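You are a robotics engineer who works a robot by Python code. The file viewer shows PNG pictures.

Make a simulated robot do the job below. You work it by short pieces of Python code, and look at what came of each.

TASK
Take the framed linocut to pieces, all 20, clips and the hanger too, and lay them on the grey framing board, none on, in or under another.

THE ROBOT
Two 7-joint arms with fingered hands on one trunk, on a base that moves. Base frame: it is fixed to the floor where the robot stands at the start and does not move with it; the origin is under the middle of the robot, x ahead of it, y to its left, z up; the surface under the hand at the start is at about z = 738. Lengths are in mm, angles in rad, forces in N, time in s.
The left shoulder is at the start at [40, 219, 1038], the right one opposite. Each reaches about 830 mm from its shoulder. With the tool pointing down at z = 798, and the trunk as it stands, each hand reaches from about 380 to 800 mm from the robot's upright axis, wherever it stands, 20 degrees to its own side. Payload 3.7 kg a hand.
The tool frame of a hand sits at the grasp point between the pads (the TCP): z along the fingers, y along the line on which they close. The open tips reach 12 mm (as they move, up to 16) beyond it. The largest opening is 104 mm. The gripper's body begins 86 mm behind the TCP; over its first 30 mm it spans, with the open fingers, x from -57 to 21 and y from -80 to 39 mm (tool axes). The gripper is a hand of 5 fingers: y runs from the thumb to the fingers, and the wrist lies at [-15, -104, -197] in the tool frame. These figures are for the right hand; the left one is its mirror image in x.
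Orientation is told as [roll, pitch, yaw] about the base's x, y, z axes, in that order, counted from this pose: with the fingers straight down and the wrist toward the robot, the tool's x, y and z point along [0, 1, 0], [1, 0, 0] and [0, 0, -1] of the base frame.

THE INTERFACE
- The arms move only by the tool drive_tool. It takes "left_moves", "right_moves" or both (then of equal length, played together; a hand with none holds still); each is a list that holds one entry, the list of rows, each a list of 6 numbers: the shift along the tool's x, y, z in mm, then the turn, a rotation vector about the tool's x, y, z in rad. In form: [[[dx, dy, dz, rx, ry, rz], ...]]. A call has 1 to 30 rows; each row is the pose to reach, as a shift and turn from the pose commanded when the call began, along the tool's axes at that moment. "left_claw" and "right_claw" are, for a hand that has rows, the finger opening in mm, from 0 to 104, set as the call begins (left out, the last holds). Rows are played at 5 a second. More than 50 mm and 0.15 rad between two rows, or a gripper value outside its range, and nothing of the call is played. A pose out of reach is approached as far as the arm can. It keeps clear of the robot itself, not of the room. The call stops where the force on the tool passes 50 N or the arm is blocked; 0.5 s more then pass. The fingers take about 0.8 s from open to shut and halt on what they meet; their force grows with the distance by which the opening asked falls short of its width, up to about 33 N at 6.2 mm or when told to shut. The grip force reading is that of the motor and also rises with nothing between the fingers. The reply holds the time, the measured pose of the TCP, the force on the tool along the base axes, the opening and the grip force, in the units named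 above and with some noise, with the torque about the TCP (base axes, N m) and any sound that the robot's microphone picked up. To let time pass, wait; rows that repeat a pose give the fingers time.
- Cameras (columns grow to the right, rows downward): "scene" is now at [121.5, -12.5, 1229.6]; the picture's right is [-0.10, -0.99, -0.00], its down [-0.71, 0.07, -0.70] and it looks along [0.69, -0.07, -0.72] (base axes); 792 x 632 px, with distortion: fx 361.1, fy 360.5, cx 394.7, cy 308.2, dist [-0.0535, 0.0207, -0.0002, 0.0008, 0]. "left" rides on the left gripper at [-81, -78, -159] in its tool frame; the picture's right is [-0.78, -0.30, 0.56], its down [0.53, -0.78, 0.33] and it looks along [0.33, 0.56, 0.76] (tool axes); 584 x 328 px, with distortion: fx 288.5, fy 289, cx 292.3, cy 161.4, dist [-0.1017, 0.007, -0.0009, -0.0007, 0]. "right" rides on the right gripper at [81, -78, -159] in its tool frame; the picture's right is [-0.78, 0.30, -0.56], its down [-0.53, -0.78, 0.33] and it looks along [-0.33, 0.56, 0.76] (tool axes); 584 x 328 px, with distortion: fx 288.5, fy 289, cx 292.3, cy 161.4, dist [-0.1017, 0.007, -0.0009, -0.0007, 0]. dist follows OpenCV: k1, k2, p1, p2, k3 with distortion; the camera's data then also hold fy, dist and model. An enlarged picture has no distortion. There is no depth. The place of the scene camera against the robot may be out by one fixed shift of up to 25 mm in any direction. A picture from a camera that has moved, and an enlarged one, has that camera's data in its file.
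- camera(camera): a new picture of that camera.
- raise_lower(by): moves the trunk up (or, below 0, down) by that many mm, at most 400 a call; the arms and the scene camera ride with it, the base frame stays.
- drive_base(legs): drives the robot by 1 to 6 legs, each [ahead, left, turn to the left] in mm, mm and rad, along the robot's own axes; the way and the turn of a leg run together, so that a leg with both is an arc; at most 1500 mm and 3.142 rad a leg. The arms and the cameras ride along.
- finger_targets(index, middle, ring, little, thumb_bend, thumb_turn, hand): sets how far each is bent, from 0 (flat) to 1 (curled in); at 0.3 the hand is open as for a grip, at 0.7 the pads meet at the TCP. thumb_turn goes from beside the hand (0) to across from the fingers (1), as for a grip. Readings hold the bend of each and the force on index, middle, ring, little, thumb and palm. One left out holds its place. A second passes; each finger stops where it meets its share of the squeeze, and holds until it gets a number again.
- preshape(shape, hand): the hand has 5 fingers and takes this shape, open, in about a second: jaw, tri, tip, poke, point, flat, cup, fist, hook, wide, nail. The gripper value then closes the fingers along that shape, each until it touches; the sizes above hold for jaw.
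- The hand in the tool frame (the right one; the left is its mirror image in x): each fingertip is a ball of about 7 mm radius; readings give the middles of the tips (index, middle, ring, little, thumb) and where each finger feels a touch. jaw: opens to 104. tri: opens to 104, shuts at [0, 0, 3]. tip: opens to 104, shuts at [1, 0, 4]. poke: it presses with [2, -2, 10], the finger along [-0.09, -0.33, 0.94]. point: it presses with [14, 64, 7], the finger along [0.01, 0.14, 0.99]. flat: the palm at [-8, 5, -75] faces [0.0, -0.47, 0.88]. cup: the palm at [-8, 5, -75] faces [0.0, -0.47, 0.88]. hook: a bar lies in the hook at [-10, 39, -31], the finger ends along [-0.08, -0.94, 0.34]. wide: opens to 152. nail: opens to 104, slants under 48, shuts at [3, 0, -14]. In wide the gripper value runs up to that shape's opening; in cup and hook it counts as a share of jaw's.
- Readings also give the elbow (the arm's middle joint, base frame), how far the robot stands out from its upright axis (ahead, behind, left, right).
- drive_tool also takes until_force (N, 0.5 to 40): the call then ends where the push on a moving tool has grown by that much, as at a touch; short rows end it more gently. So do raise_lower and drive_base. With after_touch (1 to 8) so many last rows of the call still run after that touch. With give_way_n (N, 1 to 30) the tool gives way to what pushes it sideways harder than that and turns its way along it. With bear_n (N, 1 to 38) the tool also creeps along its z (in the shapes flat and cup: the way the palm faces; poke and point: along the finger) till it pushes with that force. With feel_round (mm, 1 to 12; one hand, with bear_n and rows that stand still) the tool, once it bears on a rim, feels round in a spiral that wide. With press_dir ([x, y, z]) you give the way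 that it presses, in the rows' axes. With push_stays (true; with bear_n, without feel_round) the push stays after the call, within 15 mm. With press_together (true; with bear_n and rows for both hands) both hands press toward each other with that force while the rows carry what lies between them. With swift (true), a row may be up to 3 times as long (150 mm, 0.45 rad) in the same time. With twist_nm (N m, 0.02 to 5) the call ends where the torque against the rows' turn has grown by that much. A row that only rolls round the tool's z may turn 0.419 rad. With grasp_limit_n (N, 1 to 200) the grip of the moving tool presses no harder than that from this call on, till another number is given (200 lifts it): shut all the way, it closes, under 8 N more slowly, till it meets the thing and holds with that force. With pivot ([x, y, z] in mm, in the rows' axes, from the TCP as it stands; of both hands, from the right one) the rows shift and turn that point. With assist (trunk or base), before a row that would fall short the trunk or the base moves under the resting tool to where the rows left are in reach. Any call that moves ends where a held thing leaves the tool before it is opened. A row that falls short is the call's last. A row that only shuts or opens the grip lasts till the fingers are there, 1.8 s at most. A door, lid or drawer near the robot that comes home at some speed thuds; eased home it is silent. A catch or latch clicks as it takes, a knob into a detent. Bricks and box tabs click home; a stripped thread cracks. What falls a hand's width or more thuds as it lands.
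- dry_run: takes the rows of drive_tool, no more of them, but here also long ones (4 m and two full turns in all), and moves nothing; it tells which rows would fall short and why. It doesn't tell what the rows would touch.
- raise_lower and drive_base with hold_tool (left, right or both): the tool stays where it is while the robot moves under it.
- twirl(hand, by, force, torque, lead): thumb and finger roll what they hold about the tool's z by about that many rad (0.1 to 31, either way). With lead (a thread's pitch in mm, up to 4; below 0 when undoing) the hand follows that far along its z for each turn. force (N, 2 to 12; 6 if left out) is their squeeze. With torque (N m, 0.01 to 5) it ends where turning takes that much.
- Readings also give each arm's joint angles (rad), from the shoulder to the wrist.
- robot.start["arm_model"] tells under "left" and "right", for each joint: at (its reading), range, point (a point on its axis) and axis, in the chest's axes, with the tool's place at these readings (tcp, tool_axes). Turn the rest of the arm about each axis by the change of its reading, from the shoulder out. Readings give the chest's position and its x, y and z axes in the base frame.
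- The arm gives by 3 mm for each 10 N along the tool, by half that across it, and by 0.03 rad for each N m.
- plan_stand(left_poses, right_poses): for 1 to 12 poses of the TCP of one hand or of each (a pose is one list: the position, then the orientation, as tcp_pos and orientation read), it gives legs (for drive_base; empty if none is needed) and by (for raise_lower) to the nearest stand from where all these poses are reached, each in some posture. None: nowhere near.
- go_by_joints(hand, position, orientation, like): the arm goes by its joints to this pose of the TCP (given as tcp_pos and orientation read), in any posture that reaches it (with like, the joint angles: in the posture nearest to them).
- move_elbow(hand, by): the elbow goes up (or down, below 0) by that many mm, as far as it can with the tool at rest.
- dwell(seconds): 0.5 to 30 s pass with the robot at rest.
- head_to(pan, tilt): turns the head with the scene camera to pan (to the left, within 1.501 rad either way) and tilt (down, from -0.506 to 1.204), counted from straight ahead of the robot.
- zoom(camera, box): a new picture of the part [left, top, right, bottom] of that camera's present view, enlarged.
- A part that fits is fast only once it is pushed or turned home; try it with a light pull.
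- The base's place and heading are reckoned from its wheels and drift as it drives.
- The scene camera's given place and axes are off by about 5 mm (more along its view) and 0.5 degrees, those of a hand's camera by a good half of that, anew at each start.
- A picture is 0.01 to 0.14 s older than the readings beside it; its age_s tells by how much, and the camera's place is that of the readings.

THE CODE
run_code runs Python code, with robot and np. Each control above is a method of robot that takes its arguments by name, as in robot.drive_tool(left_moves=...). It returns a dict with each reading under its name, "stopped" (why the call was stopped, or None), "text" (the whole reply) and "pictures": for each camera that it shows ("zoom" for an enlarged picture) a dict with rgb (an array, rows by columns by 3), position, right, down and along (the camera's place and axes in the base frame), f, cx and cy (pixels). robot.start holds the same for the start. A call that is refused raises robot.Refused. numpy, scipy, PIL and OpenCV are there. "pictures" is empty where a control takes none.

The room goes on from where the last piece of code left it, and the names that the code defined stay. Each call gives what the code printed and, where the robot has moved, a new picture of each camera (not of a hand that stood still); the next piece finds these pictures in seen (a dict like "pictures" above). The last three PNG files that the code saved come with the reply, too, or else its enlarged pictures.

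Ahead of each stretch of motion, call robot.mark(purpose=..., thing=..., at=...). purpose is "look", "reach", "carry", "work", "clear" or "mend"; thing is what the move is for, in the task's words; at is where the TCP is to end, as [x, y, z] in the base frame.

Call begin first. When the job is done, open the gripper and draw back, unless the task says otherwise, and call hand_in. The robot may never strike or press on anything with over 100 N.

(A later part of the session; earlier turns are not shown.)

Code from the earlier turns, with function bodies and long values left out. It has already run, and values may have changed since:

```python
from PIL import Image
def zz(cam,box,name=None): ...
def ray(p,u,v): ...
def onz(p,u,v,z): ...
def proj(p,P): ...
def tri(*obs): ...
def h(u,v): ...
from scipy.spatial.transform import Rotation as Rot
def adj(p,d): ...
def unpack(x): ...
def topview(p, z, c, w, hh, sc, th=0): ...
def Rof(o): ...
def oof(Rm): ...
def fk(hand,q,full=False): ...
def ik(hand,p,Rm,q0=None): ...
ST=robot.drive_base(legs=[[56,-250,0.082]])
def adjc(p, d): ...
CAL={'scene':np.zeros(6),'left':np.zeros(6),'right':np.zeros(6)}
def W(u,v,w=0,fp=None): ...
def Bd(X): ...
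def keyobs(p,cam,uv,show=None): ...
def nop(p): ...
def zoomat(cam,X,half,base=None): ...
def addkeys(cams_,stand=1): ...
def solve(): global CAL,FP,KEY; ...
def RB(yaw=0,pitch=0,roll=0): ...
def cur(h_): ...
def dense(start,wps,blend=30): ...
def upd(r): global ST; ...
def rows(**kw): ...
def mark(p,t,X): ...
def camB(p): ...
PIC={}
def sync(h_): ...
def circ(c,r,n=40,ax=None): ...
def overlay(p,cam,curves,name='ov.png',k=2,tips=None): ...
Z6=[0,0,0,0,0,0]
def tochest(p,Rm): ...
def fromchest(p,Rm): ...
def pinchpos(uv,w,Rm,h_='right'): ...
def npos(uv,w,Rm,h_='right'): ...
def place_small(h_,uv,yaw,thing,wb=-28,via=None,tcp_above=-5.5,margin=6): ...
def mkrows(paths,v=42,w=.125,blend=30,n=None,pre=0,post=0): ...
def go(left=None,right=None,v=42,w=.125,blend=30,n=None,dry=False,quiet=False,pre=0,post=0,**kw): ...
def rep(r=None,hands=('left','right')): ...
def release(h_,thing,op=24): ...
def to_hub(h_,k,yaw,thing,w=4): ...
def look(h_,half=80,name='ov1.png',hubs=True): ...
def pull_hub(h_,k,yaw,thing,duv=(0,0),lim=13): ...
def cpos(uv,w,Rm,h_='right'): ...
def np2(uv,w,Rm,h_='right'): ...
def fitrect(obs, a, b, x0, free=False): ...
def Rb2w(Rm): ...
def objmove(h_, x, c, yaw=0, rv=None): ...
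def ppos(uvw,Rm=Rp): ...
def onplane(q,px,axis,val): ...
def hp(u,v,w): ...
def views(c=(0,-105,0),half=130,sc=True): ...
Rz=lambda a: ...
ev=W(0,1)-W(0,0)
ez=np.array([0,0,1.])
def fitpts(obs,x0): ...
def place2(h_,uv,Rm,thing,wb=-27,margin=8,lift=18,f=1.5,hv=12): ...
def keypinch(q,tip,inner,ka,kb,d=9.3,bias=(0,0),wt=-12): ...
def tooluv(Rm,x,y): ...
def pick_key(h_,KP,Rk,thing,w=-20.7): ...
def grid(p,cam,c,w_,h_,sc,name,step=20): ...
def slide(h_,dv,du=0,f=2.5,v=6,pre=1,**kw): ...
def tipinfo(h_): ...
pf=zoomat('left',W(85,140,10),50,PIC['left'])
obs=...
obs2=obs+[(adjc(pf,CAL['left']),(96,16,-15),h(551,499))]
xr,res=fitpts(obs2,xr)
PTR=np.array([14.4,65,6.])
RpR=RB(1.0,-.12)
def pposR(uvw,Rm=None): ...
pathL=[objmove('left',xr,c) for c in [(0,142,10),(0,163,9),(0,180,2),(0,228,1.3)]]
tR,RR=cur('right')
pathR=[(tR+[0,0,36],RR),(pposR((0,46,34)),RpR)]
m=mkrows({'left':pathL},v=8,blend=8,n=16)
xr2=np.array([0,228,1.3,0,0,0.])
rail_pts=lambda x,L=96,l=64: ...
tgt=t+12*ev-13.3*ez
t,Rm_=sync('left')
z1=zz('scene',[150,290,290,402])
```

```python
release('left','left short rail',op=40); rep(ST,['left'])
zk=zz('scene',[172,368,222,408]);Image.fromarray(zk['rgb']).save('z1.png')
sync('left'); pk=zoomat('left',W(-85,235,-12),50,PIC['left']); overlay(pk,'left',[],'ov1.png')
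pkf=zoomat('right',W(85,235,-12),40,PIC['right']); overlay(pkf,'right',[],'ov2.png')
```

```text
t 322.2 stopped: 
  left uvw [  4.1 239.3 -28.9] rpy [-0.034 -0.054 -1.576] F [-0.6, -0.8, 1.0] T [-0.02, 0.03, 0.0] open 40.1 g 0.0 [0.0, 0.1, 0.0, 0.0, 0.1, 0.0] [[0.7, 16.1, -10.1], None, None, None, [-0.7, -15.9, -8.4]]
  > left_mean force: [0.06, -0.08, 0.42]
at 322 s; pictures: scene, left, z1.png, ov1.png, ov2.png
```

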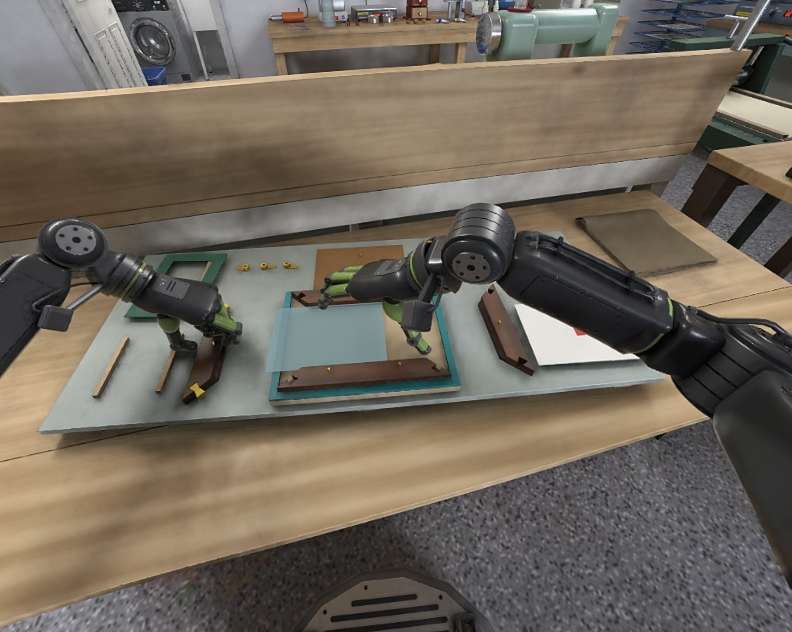

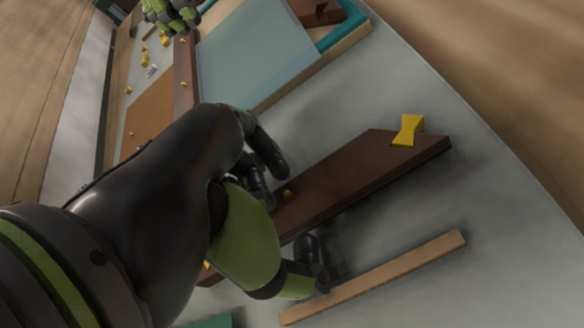

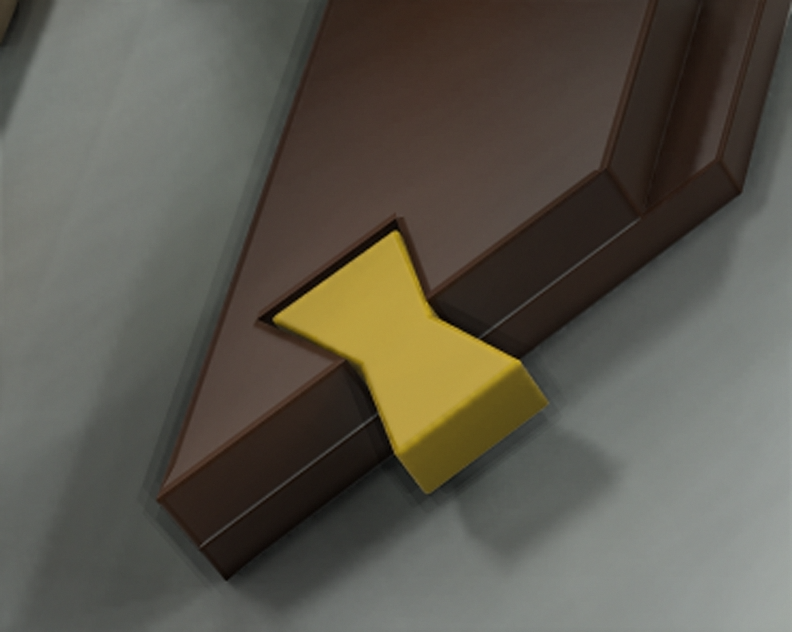

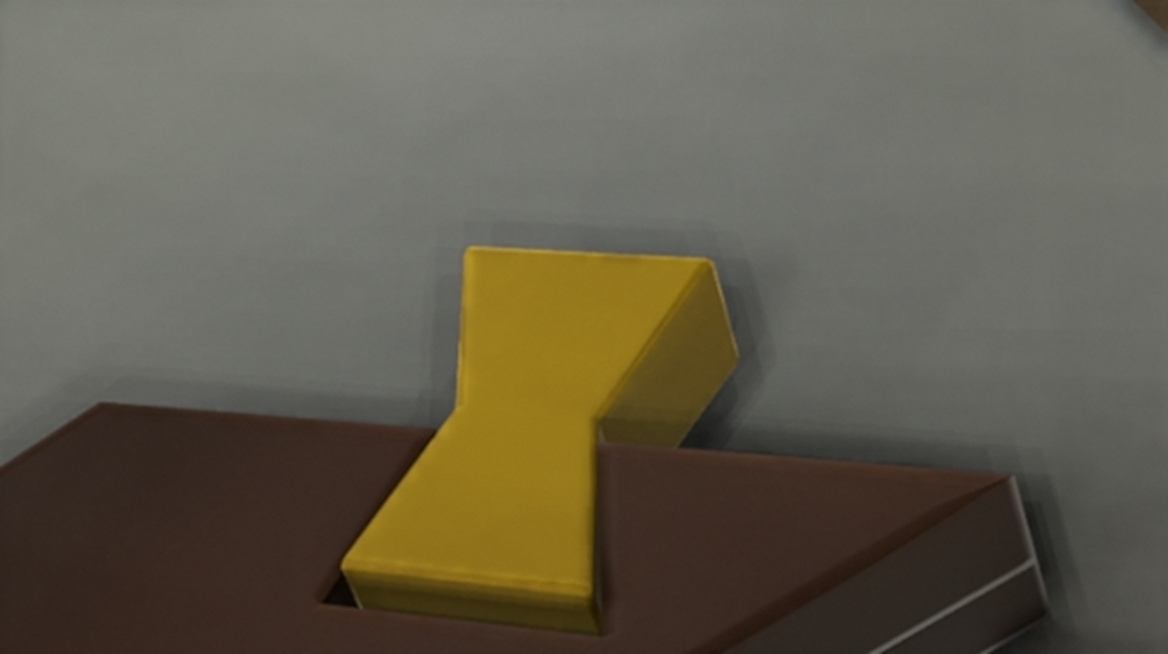

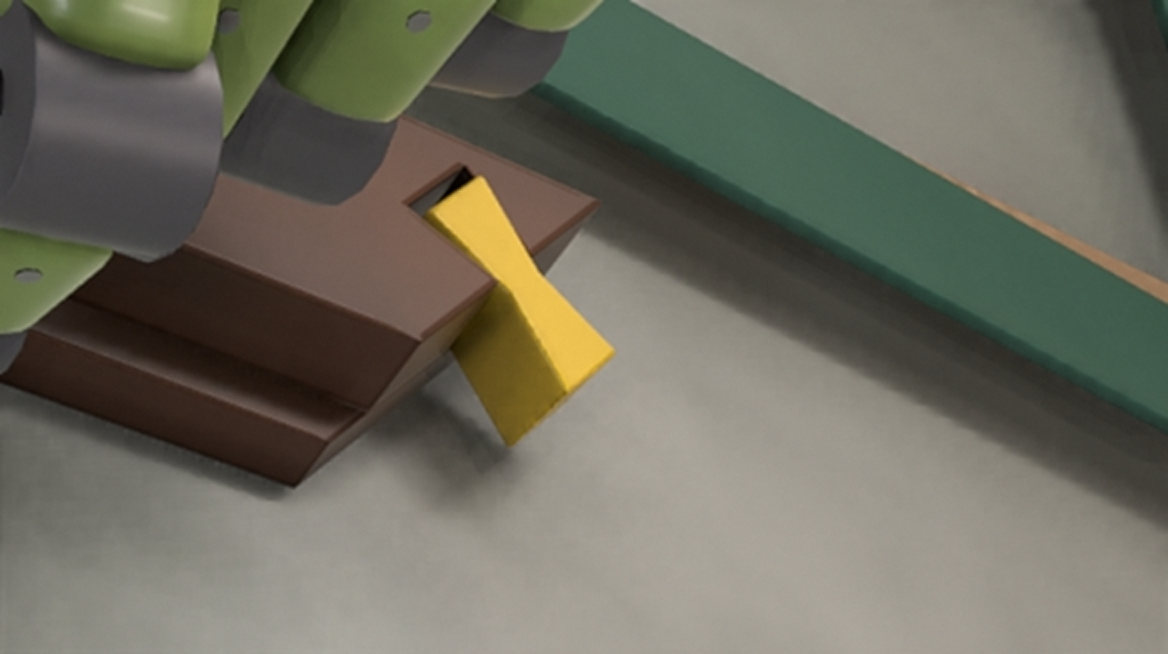

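```python
KPs,A,B=keypinch(adjc(zk,CAL['scene']),(160,497),(604,168),(399,455),(520,360)); print(KPs)
KPl,A2,B2=keypinch(adjc(pk,CAL['left']),h(1011,477),h(102,404),h(468,248),h(711,260)); print(KPl)
KP=KPl*.6+KPs*.4
Rk=RB(-.87,-.05)
t,Rm_=sync('left')
path=[(t+[0,0,30],None),(np2(KP,12,Rk,'left'),Rk),(np2(KP,-4,Rk,'left'),Rk)]
print(go(left=path,blend=12,dry=True))
```

```text
face [-96.308 254.261] [-64.335 223.216] len 44.56541745033807 dir -0.7706781291024084 key end [-87.995 230.986] 10.907351966267735
[-86.876 232.139]
face [-96.23  253.759] [-63.888 222.337] len 45.092622935565984 dir -0.7709797043880628 key end [-88.335 229.331] 12.01929883903889
[-86.44  231.282]
every row is in reach
left fingertips at the last pose, as now bent (base frame): [[480.0, 3.0, 805.0], [464.0, 32.0, 837.0], [474.0, 46.0, 847.0], [480.0, 56.0, 853.0], [440.0, 42.0, 802.0]]
at 322 s; pictures: scene
```

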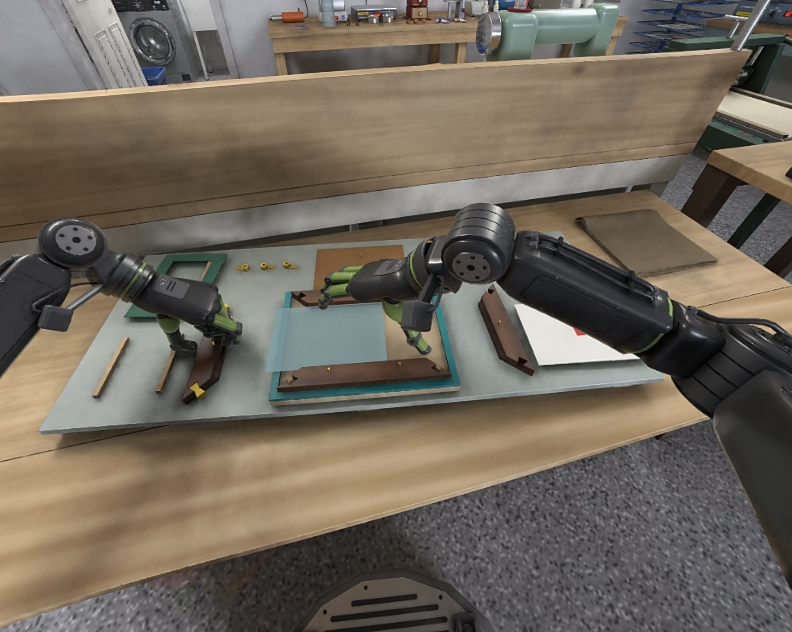

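```python
mark('reach','near left key',np2(KP,-20.7,Rk,'left'))
path=[(t+[0,0,28],None),(np2(KP,12,Rk,'left'),Rk),(np2(KP,0,Rk,'left'),Rk)]
r=go(left=path,blend=12)
t,Rm_=sync('left'); print(Bd(t+Rm_@np.array([-3.1,-.8,-5.8])))
pk=zoomat('left',W(*KP,-10),70,PIC['left']); overlay(pk,'left',[circ(W(*KP,-14),1)],'ov1.png')
```

```text
t 324.5 stopped: 
  left uvw [-82.1 231.8  -4.4] rpy [-0.003 -0.05  -0.865] F [0.2, 0.0, 0.0] T [-0.02, 0.02, -0.02] open 40.6 g 0.1 [0.0, 0.1, 0.0, 0.0, 0.1, 0.1] 
[-85.293 231.293   1.667]
at 325 s; pictures: scene, left, ov1.png
```

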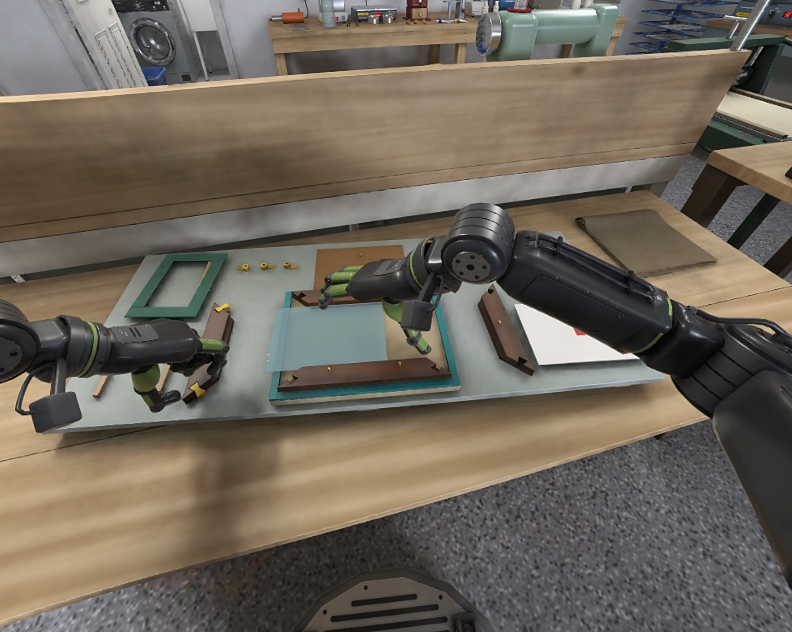

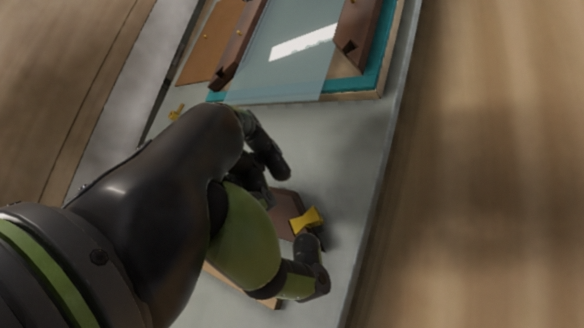

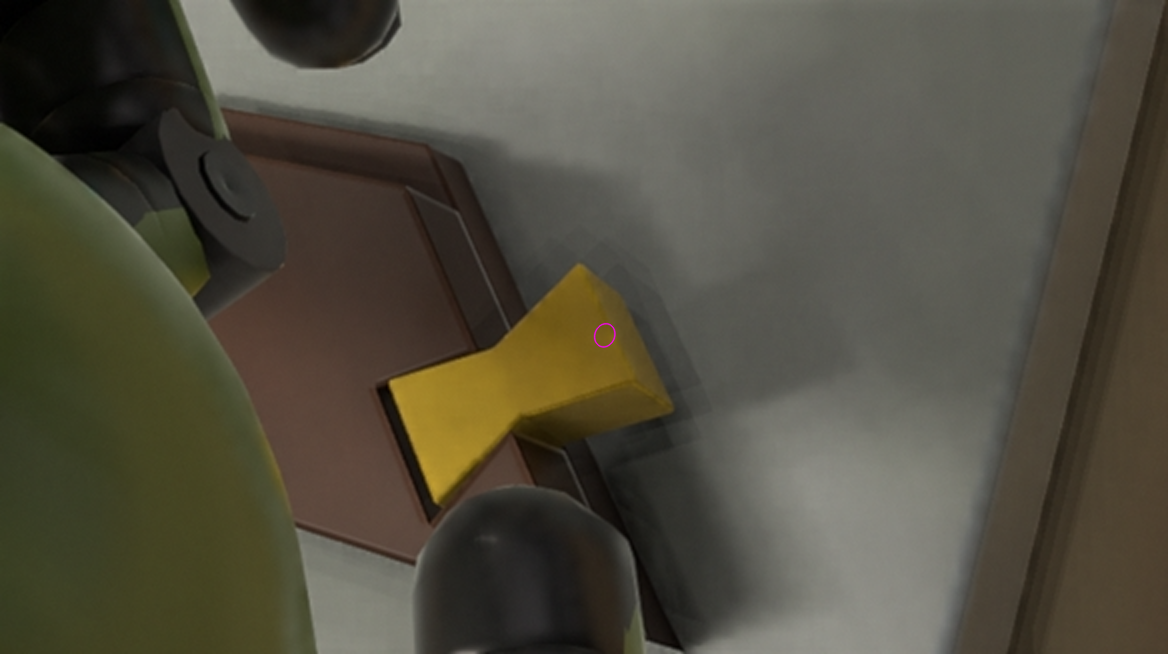

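```python
KP2,A2,B2=keypinch(adjc(pk,CAL['left']),h(540,487),h(408,186),h(581,264),h(636,379)); print(KP2,KP)
print(ST['left_fingertips'])
```

```text
face [-85.994 245.345] [-62.895 222.916] len 32.19694082129269 dir -0.7707009515626224 key end [-86.378 230.329] 11.040897054498965
[-85.165 231.578] [-86.614 231.625]
[[-0.9, 26.8, -14.7], [8.6, -3.5, -48.3], [25.3, -6.7, -55.3], [36.0, -8.2, -62.4], [-1.0, -28.1, -14.1]]
at 325 s; pictures: none, as the robot has not moved
```

```python
KP=KP2*.7+KP*.3
def pick_key(h_,KP,Rk,thing,w=-20.7,op=None):
    sync(h_); s=3.1 if h_=='right' else -3.1
    kw={h_+'_claw':op} if op else {}
    go(**{h_:[(np2(KP,w+14,Rk,h_),Rk),(np2(KP,w,Rk,h_),Rk)]},v=4,blend=2,until_force=3,**kw)
    t,Rm_=sync(h_); b=Bd(t+Rm_@np.array([s,-.8,-5.8])); print(b)
    if b[2]>w+2.5: print('TOO HIGH'); return False
    mark('work',thing,t+[0,0,15])
    rows(**{h_+'_moves':[[Z6]],h_+'_claw':0},grasp_limit_n=8)
    if ST[h_+'_opening']<3: print('NO GRIP'); return False
    t,_=sync(h_)
    r=go(**{h_:[(t+[0,0,14],None)]},v=3,until_force=4)
    t,_=sync(h_); p=zoomat(h_,t+[0,0,0],90,PIC[h_]); overlay(p,h_,[],'ov1.png')
    return not r['stopped'] and ST[h_+'_opening']>3
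ok=pick_key('left',KP,Rk,'near left key',op=22); print(ok)
zk=zz('scene',[150,290,290,402]);Image.fromarray(zk['rgb']).save('z1.png')
```

```text
t 326.2 stopped: 
  left uvw [-81.5 233.2 -28.3] rpy [-0.005 -0.05  -0.87 ] F [-0.9, 0.0, -0.8] T [-0.02, -0.01, -0.03] open 21.2 g 0.1 [0.0, 0.0, 0.1, 0.0, 0.1, 0.1] 
[-86.494 231.386 -22.205]
t 327.4 stopped: 
  left uvw [-81.5 233.4 -28.1] rpy [-0.003 -0.053 -0.869] F [0.6, -0.5, -0.4] T [0.0, 0.01, 0.02] open 9.1 g 7.7 [5.2, 0.0, 0.0, 0.1, 5.3, 0.0] [[-2.8, 4.6, -14.6], None, None, None, [-4.1, -7.9, -13.8]]
  > left_mean force: [-0.11, 0.07, 0.1]
t 328.8 stopped: 
  left uvw [-83.3 232.5 -14. ] rpy [-0.001 -0.053 -0.869] F [0.4, -0.5, 0.4] T [-0.01, 0.04, -0.01] open 7.2 g 7.8 [6.9, 0.0, 0.1, 0.0, 6.8, 0.1] [[-3.5, 4.9, -12.2], None, None, None, [-4.0, -8.0, -13.4]]
True
at 329 s; pictures: scene, left, ov1.png, z1.png
```

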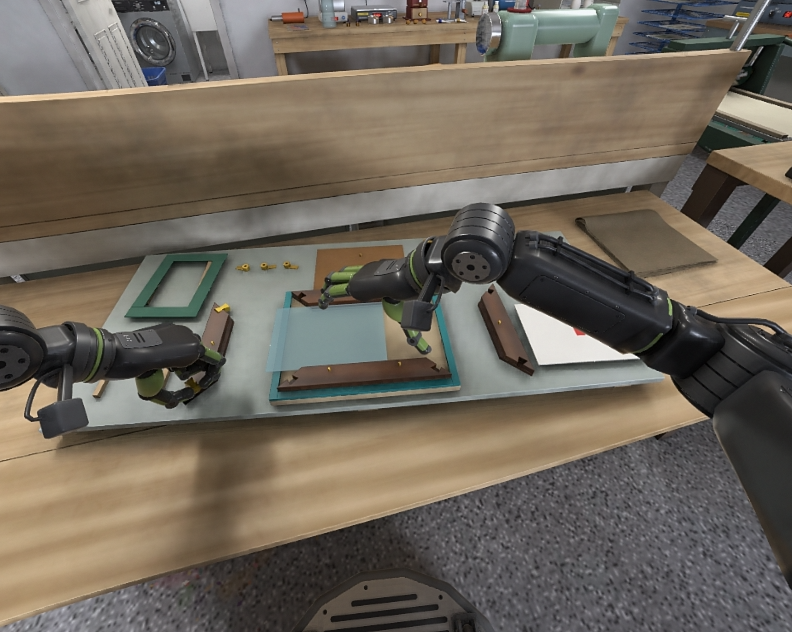

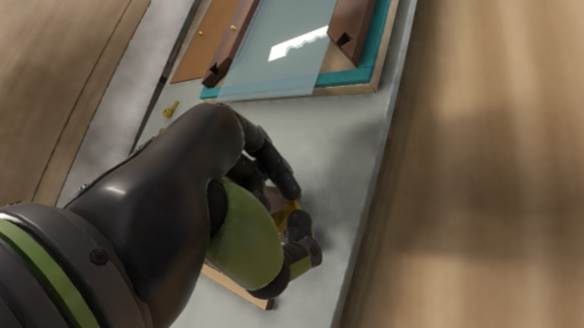

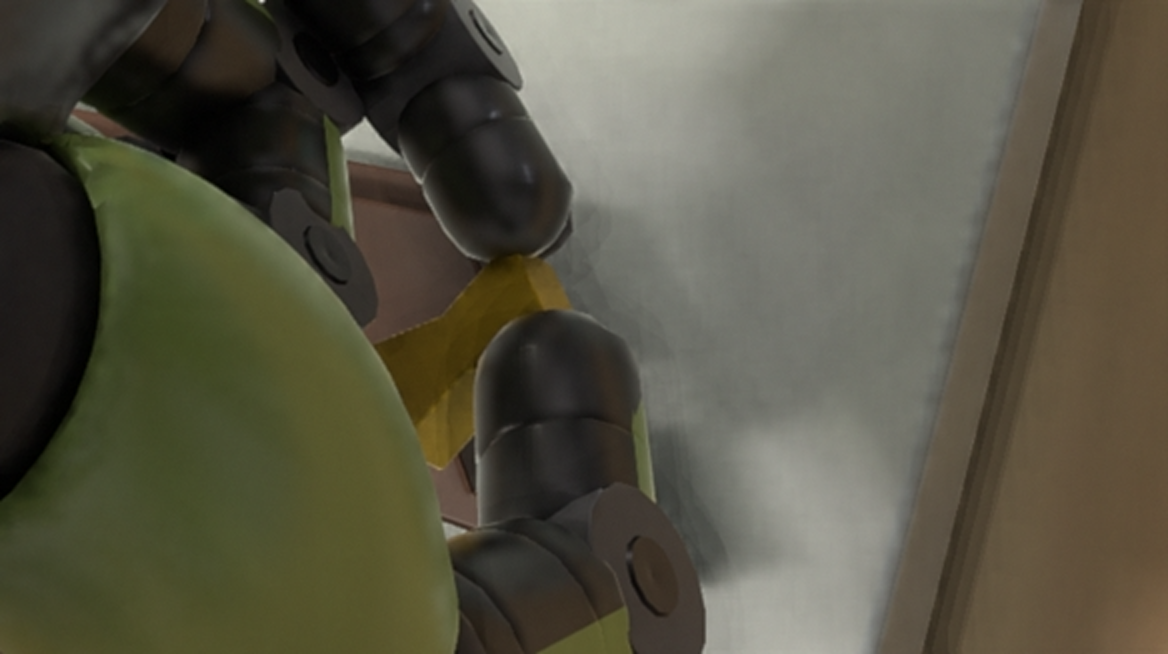

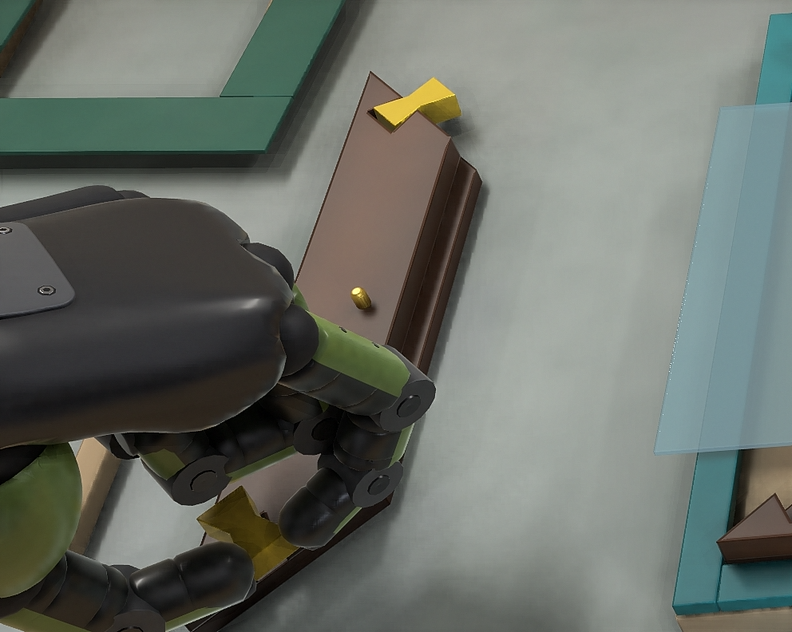

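```python
place2('left',(158,152),Rk,'near left key',lift=16)
zf=zz('scene',[200,288,250,328]);Image.fromarray(zf['rgb']).save('z1.png')
t,_=sync('left'); p=zoomat('left',t,90,PIC['left']); overlay(p,'left',[],'ov1.png')
```

```text
t 332.1 stopped: 
  left uvw [160.2 153.2 -25.9] rpy [ 0.001 -0.043 -0.867] F [-0.1, -0.4, 0.1] T [0.0, 0.01, 0.02] open 6.9 g 2.8 [3.5, 0.0, 0.1, 0.0, 3.5, 0.0] [[0.4, 4.3, -10.5], None, None, None, [-2.5, -8.4, -12.3]]
t 333.6 stopped: stopped in row 5 (left hand): the force on the tool changed by as much as was asked; the c
  left uvw [161.5 153.8 -32.2] rpy [ 0.001 -0.043 -0.867] F [0.0, -0.3, -0.1] T [0.01, 0.02, -0.03] open 7.4 g 4.2 [3.4, 0.0, 0.1, 0.0, 3.4, 0.0] [[0.3, 3.7, -10.8], None, None, None, [-1.7, -7.9, -11.8]]
down at [158.889 152.22  -25.696]
at 334 s; pictures: scene, left, z1.png, ov1.png
```

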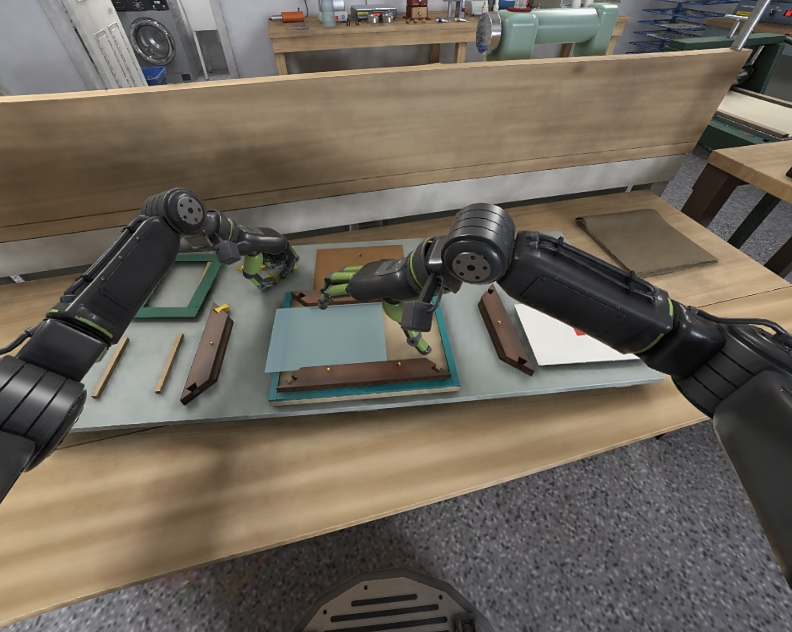

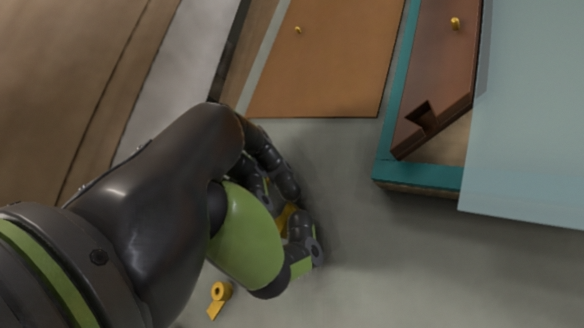

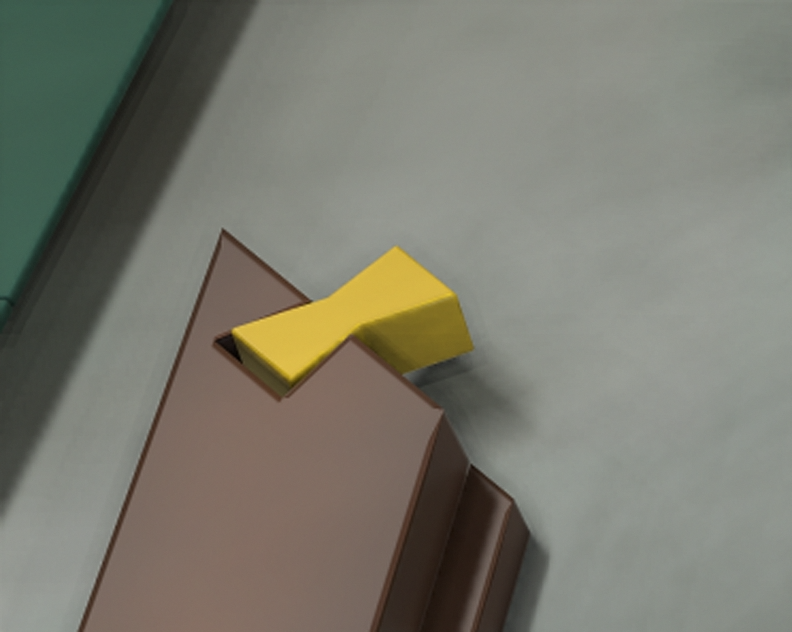

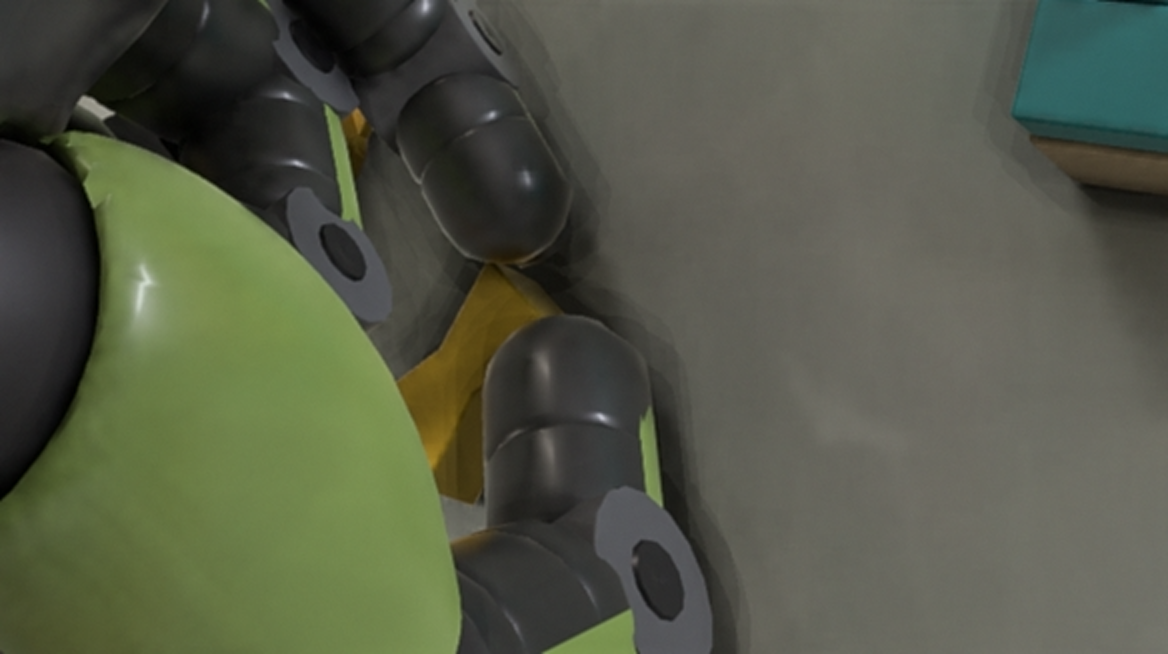

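```python
release('left','near left key',op=22)
KPf,A,B=keypinch(adjc(zf,CAL['scene']),(223,229),(442,409),(396,246),(456,295),d=9.0); print(KPf)
Rk2=RB(.70,-.05)
t,_=sync('left')
path=[(t+[0,0,32],None),(np2(KPf,14,Rk2,'left'),Rk2),(np2(KPf,0,Rk2,'left'),Rk2)]
print(go(left=path,blend=12,dry=True)); print(ST['left_joint angles'],ST['left_elbow'])
for a in robot.start['arm_model']['left']['joints'] if 'joints' in robot.start['arm_model']['left'] else []: print(a['range'])
```

```text
face [ 95.075 256.427] [ 63.596 224.911] len 44.54437513551471 dir -2.355605969936016 key end [ 88.351 232.916] 11.857299202393657
[ 86.329 234.935]
every row is in reach
left fingertips at the last pose, as now bent (base frame): [[642.0, 54.0, 807.0], [618.0, 44.0, 840.0], [603.0, 54.0, 848.0], [594.0, 61.0, 855.0], [615.0, 27.0, 806.0]]
[1.112, 0.398, -0.798, 0.951, 1.248, -1.15, -0.59] [353.0, 113.3, 921.1]
at 335 s; pictures: scene, left
```

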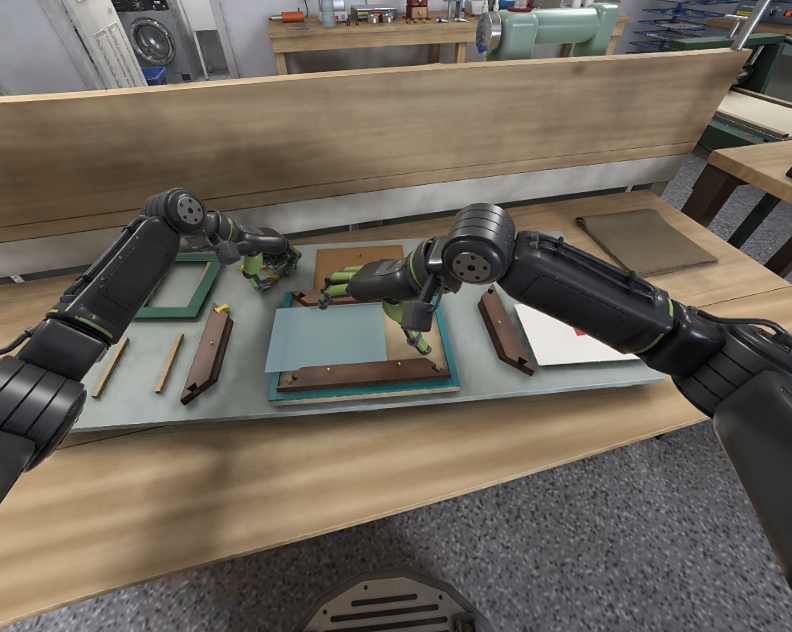

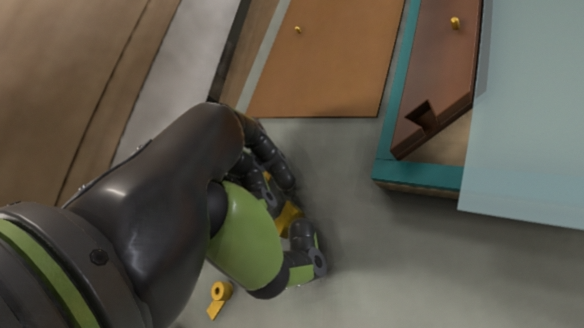

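```python
mark('reach','far left key',np2(KPf,-20.7,Rk2,'left'))
r=go(left=path,blend=12)
t,Rm_=sync('left'); print(Bd(t+Rm_@np.array([-3.1,-.8,-5.8])))
pk=zoomat('left',W(*KPf,-10),70,PIC['left']); overlay(pk,'left',[circ(W(*KPf,-14),1)],'ov1.png')
```

```text
t 338.7 stopped: 
  left uvw [ 84.6 241.4  -7.1] rpy [-0.002 -0.052  0.694] F [0.1, -0.5, -0.2] T [0.0, -0.01, -0.01] open 22.5 g 0.0 [0.0, 0.1, 0.1, 0.0, 0.1, 0.0] 
[ 85.011 238.239  -0.115]
at 339 s; pictures: scene, left, ov1.png
```

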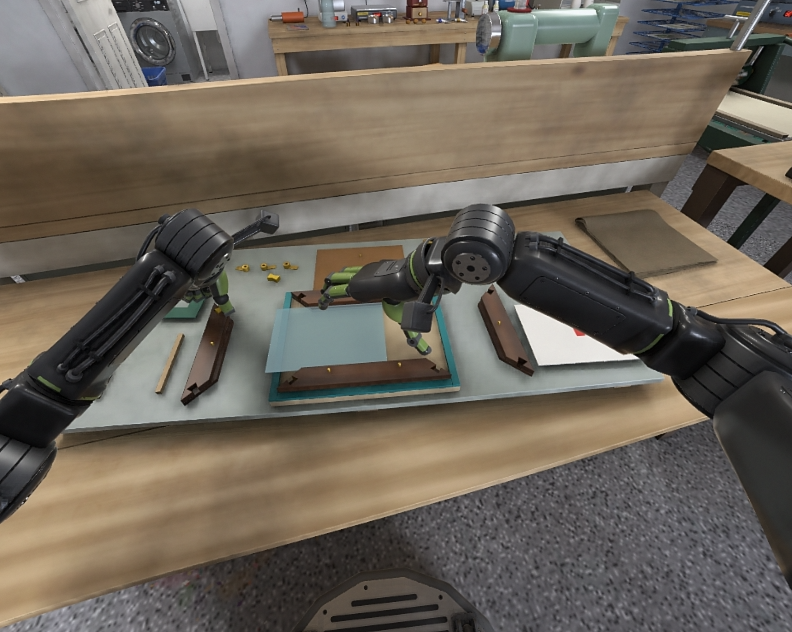

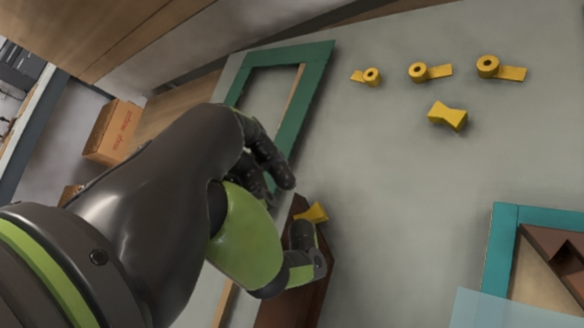

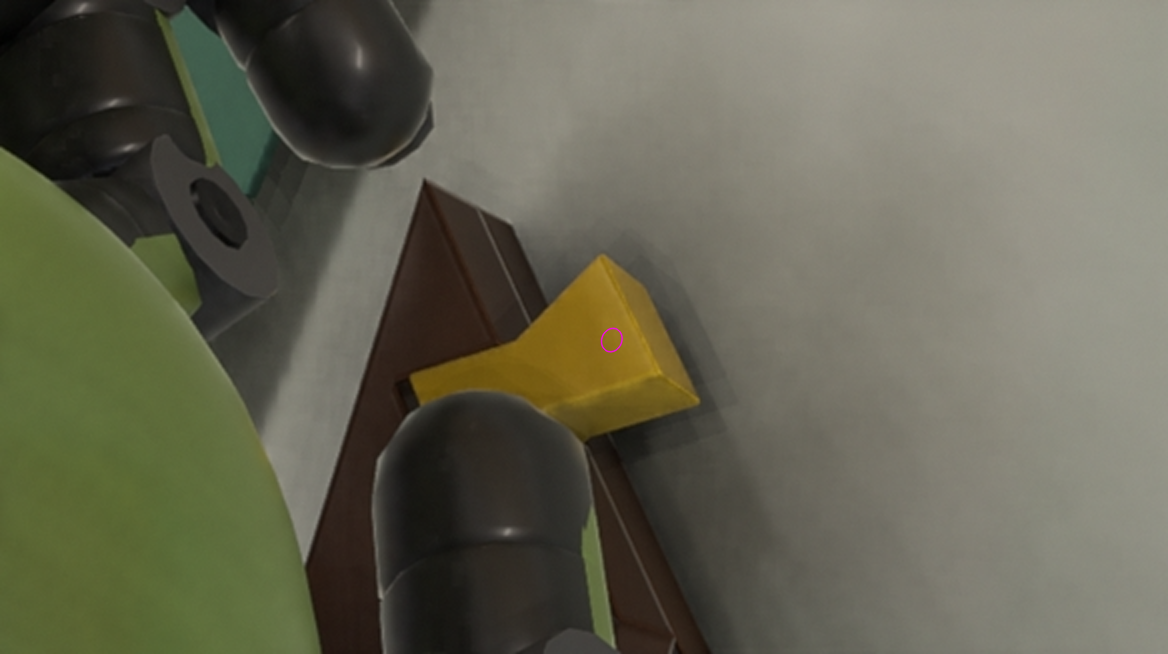

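```python
KP2,A2,B2=keypinch(adjc(pk,CAL['left']),h(426,180),h(496,343),h(602,255),h(661,374),d=9.0); print(KP2,KPf)
KP=KP2*.7+KPf*.3
if np.linalg.norm(KP2-KPf)<3:
    ok=pick_key('left',KP,Rk2,'far left key'); print(ok)
    zk=zz('scene',[180,262,290,350]);Image.fromarray(zk['rgb']).save('z1.png')
```

```text
face [ 96.5   257.367] [ 83.638 244.839] len 17.955097447847447 dir -2.3693274860287867 key end [ 88.874 233.937] 11.46310157175706
[ 87.155 235.701] [ 86.329 234.935]
t 340.3 stopped: 
  left uvw [ 86.6 236.5 -26.9] rpy [ 0.    -0.052  0.701] F [0.6, -0.2, -0.3] T [0.02, 0.02, -0.03] open 22.5 g 0.0 [0.1, 0.1, 0.0, 0.0, 0.2, 0.1] 
[ 87.283 232.421 -20.43 ]
t 341.8 stopped: 
  left uvw [ 87.4 237.5 -25.8] rpy [ 0.    -0.052  0.701] F [0.6, -0.3, 0.1] T [-0.02, -0.02, -0.02] open 7.4 g 8.4 [6.5, 0.0, 0.0, 0.0, 5.9, 0.0] [[-2.9, 5.3, -11.8], None, None, None, [-4.2, -8.5, -10.8]]
  > left_mean force: [-0.07, 0.04, 0.24]
t 343.2 stopped: 
  left uvw [ 88.  235.3 -12.7] rpy [ 0.    -0.052  0.701] F [-0.4, -0.3, 0.3] T [-0.05, 0.0, -0.01] open 6.6 g 7.6 [6.0, 0.0, 0.1, 0.0, 5.8, 0.1] [[-3.1, 5.0, -9.4], None, None, None, [-4.2, -8.0, -10.6]]
True
at 343 s; pictures: scene, left, ov1.png, z1.png
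```

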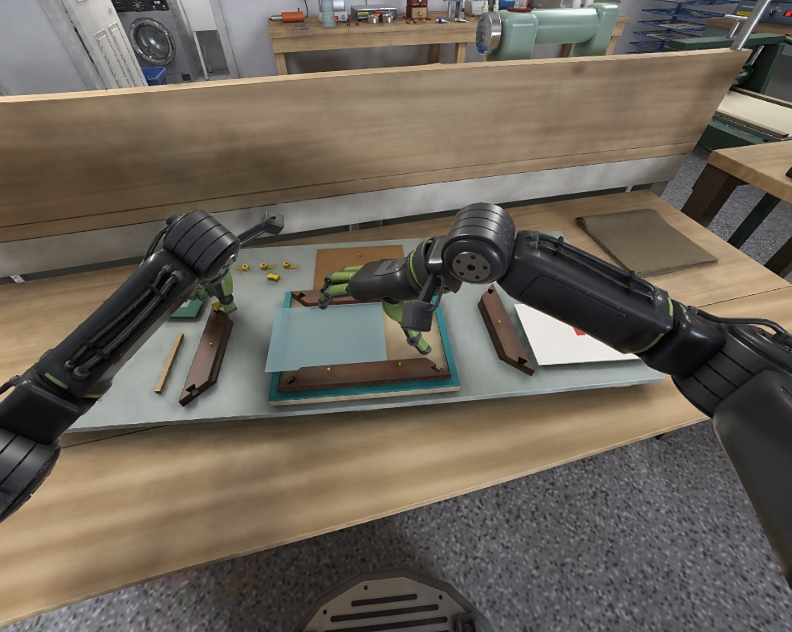

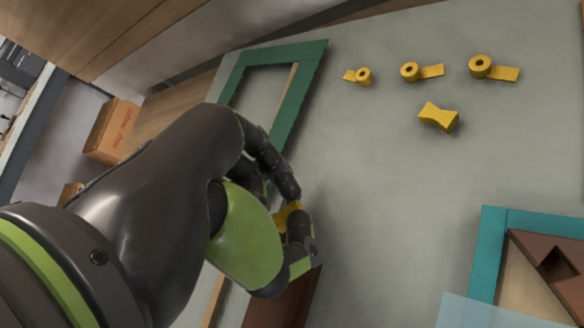

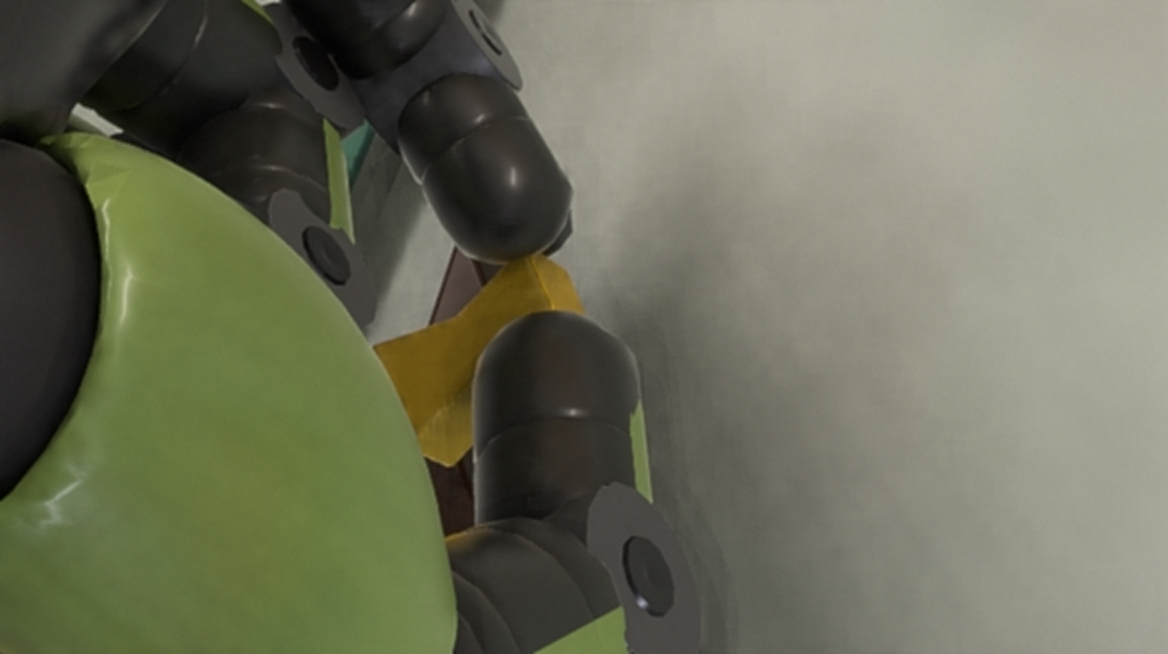

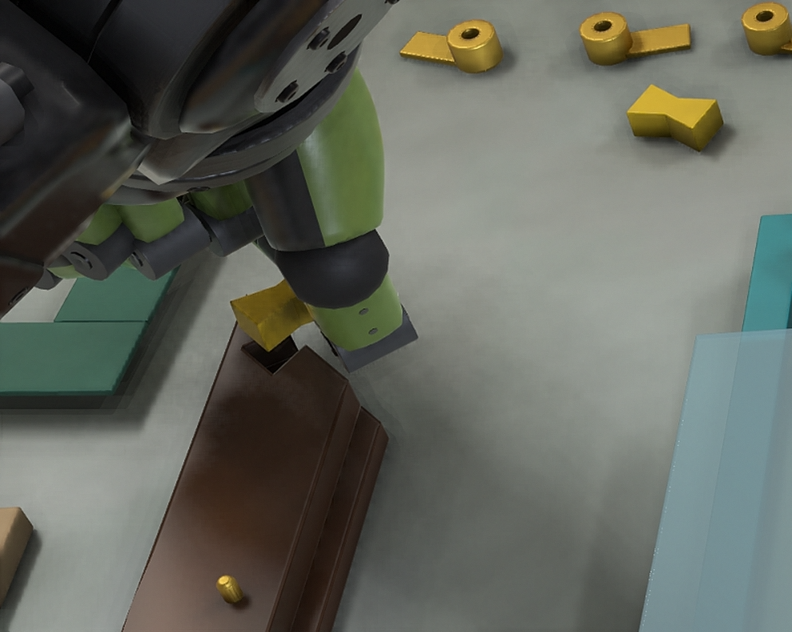

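```python
place2('left',(146,212),Rk2,'far left key',lift=6,hv=2)
t,_=sync('left'); p=zoomat('left',t,90,PIC['left']); overlay(p,'left',[],'ov1.png')
if ST['left_opening']>3: release('left','far left key',op=24)
zg=zz('scene',[250,285,410,413]);Image.fromarray(zg['rgb']).save('z1.png')
```

```text
t 344.6 stopped: 
  left uvw [144.6 214.  -25.6] rpy [ 0.    -0.052  0.701] F [0.0, -0.4, -0.1] T [0.01, -0.03, 0.0] open 6.4 g 8.1 [5.8, 0.0, 0.0, 0.1, 6.3, 0.1] [[-3.7, 3.8, -8.0], None, None, None, [-3.2, -7.3, -9.6]]
t 345.7 stopped: stopped in row 3 (left hand): the force on the tool changed by as much as was asked; the c
  left uvw [143.5 214.4 -28. ] rpy [ 0.    -0.052  0.701] F [0.2, -0.5, 1.2] T [-0.03, -0.01, 0.03] open 6.4 g 7.8 [6.5, 0.0, 0.0, 0.0, 7.3, 0.1] [[-2.6, 4.7, -8.4], None, None, None, [-3.0, -8.1, -8.7]]
down at [144.394 210.973 -22.454]
at 347 s; pictures: scene, left, ov1.png, z1.png
```

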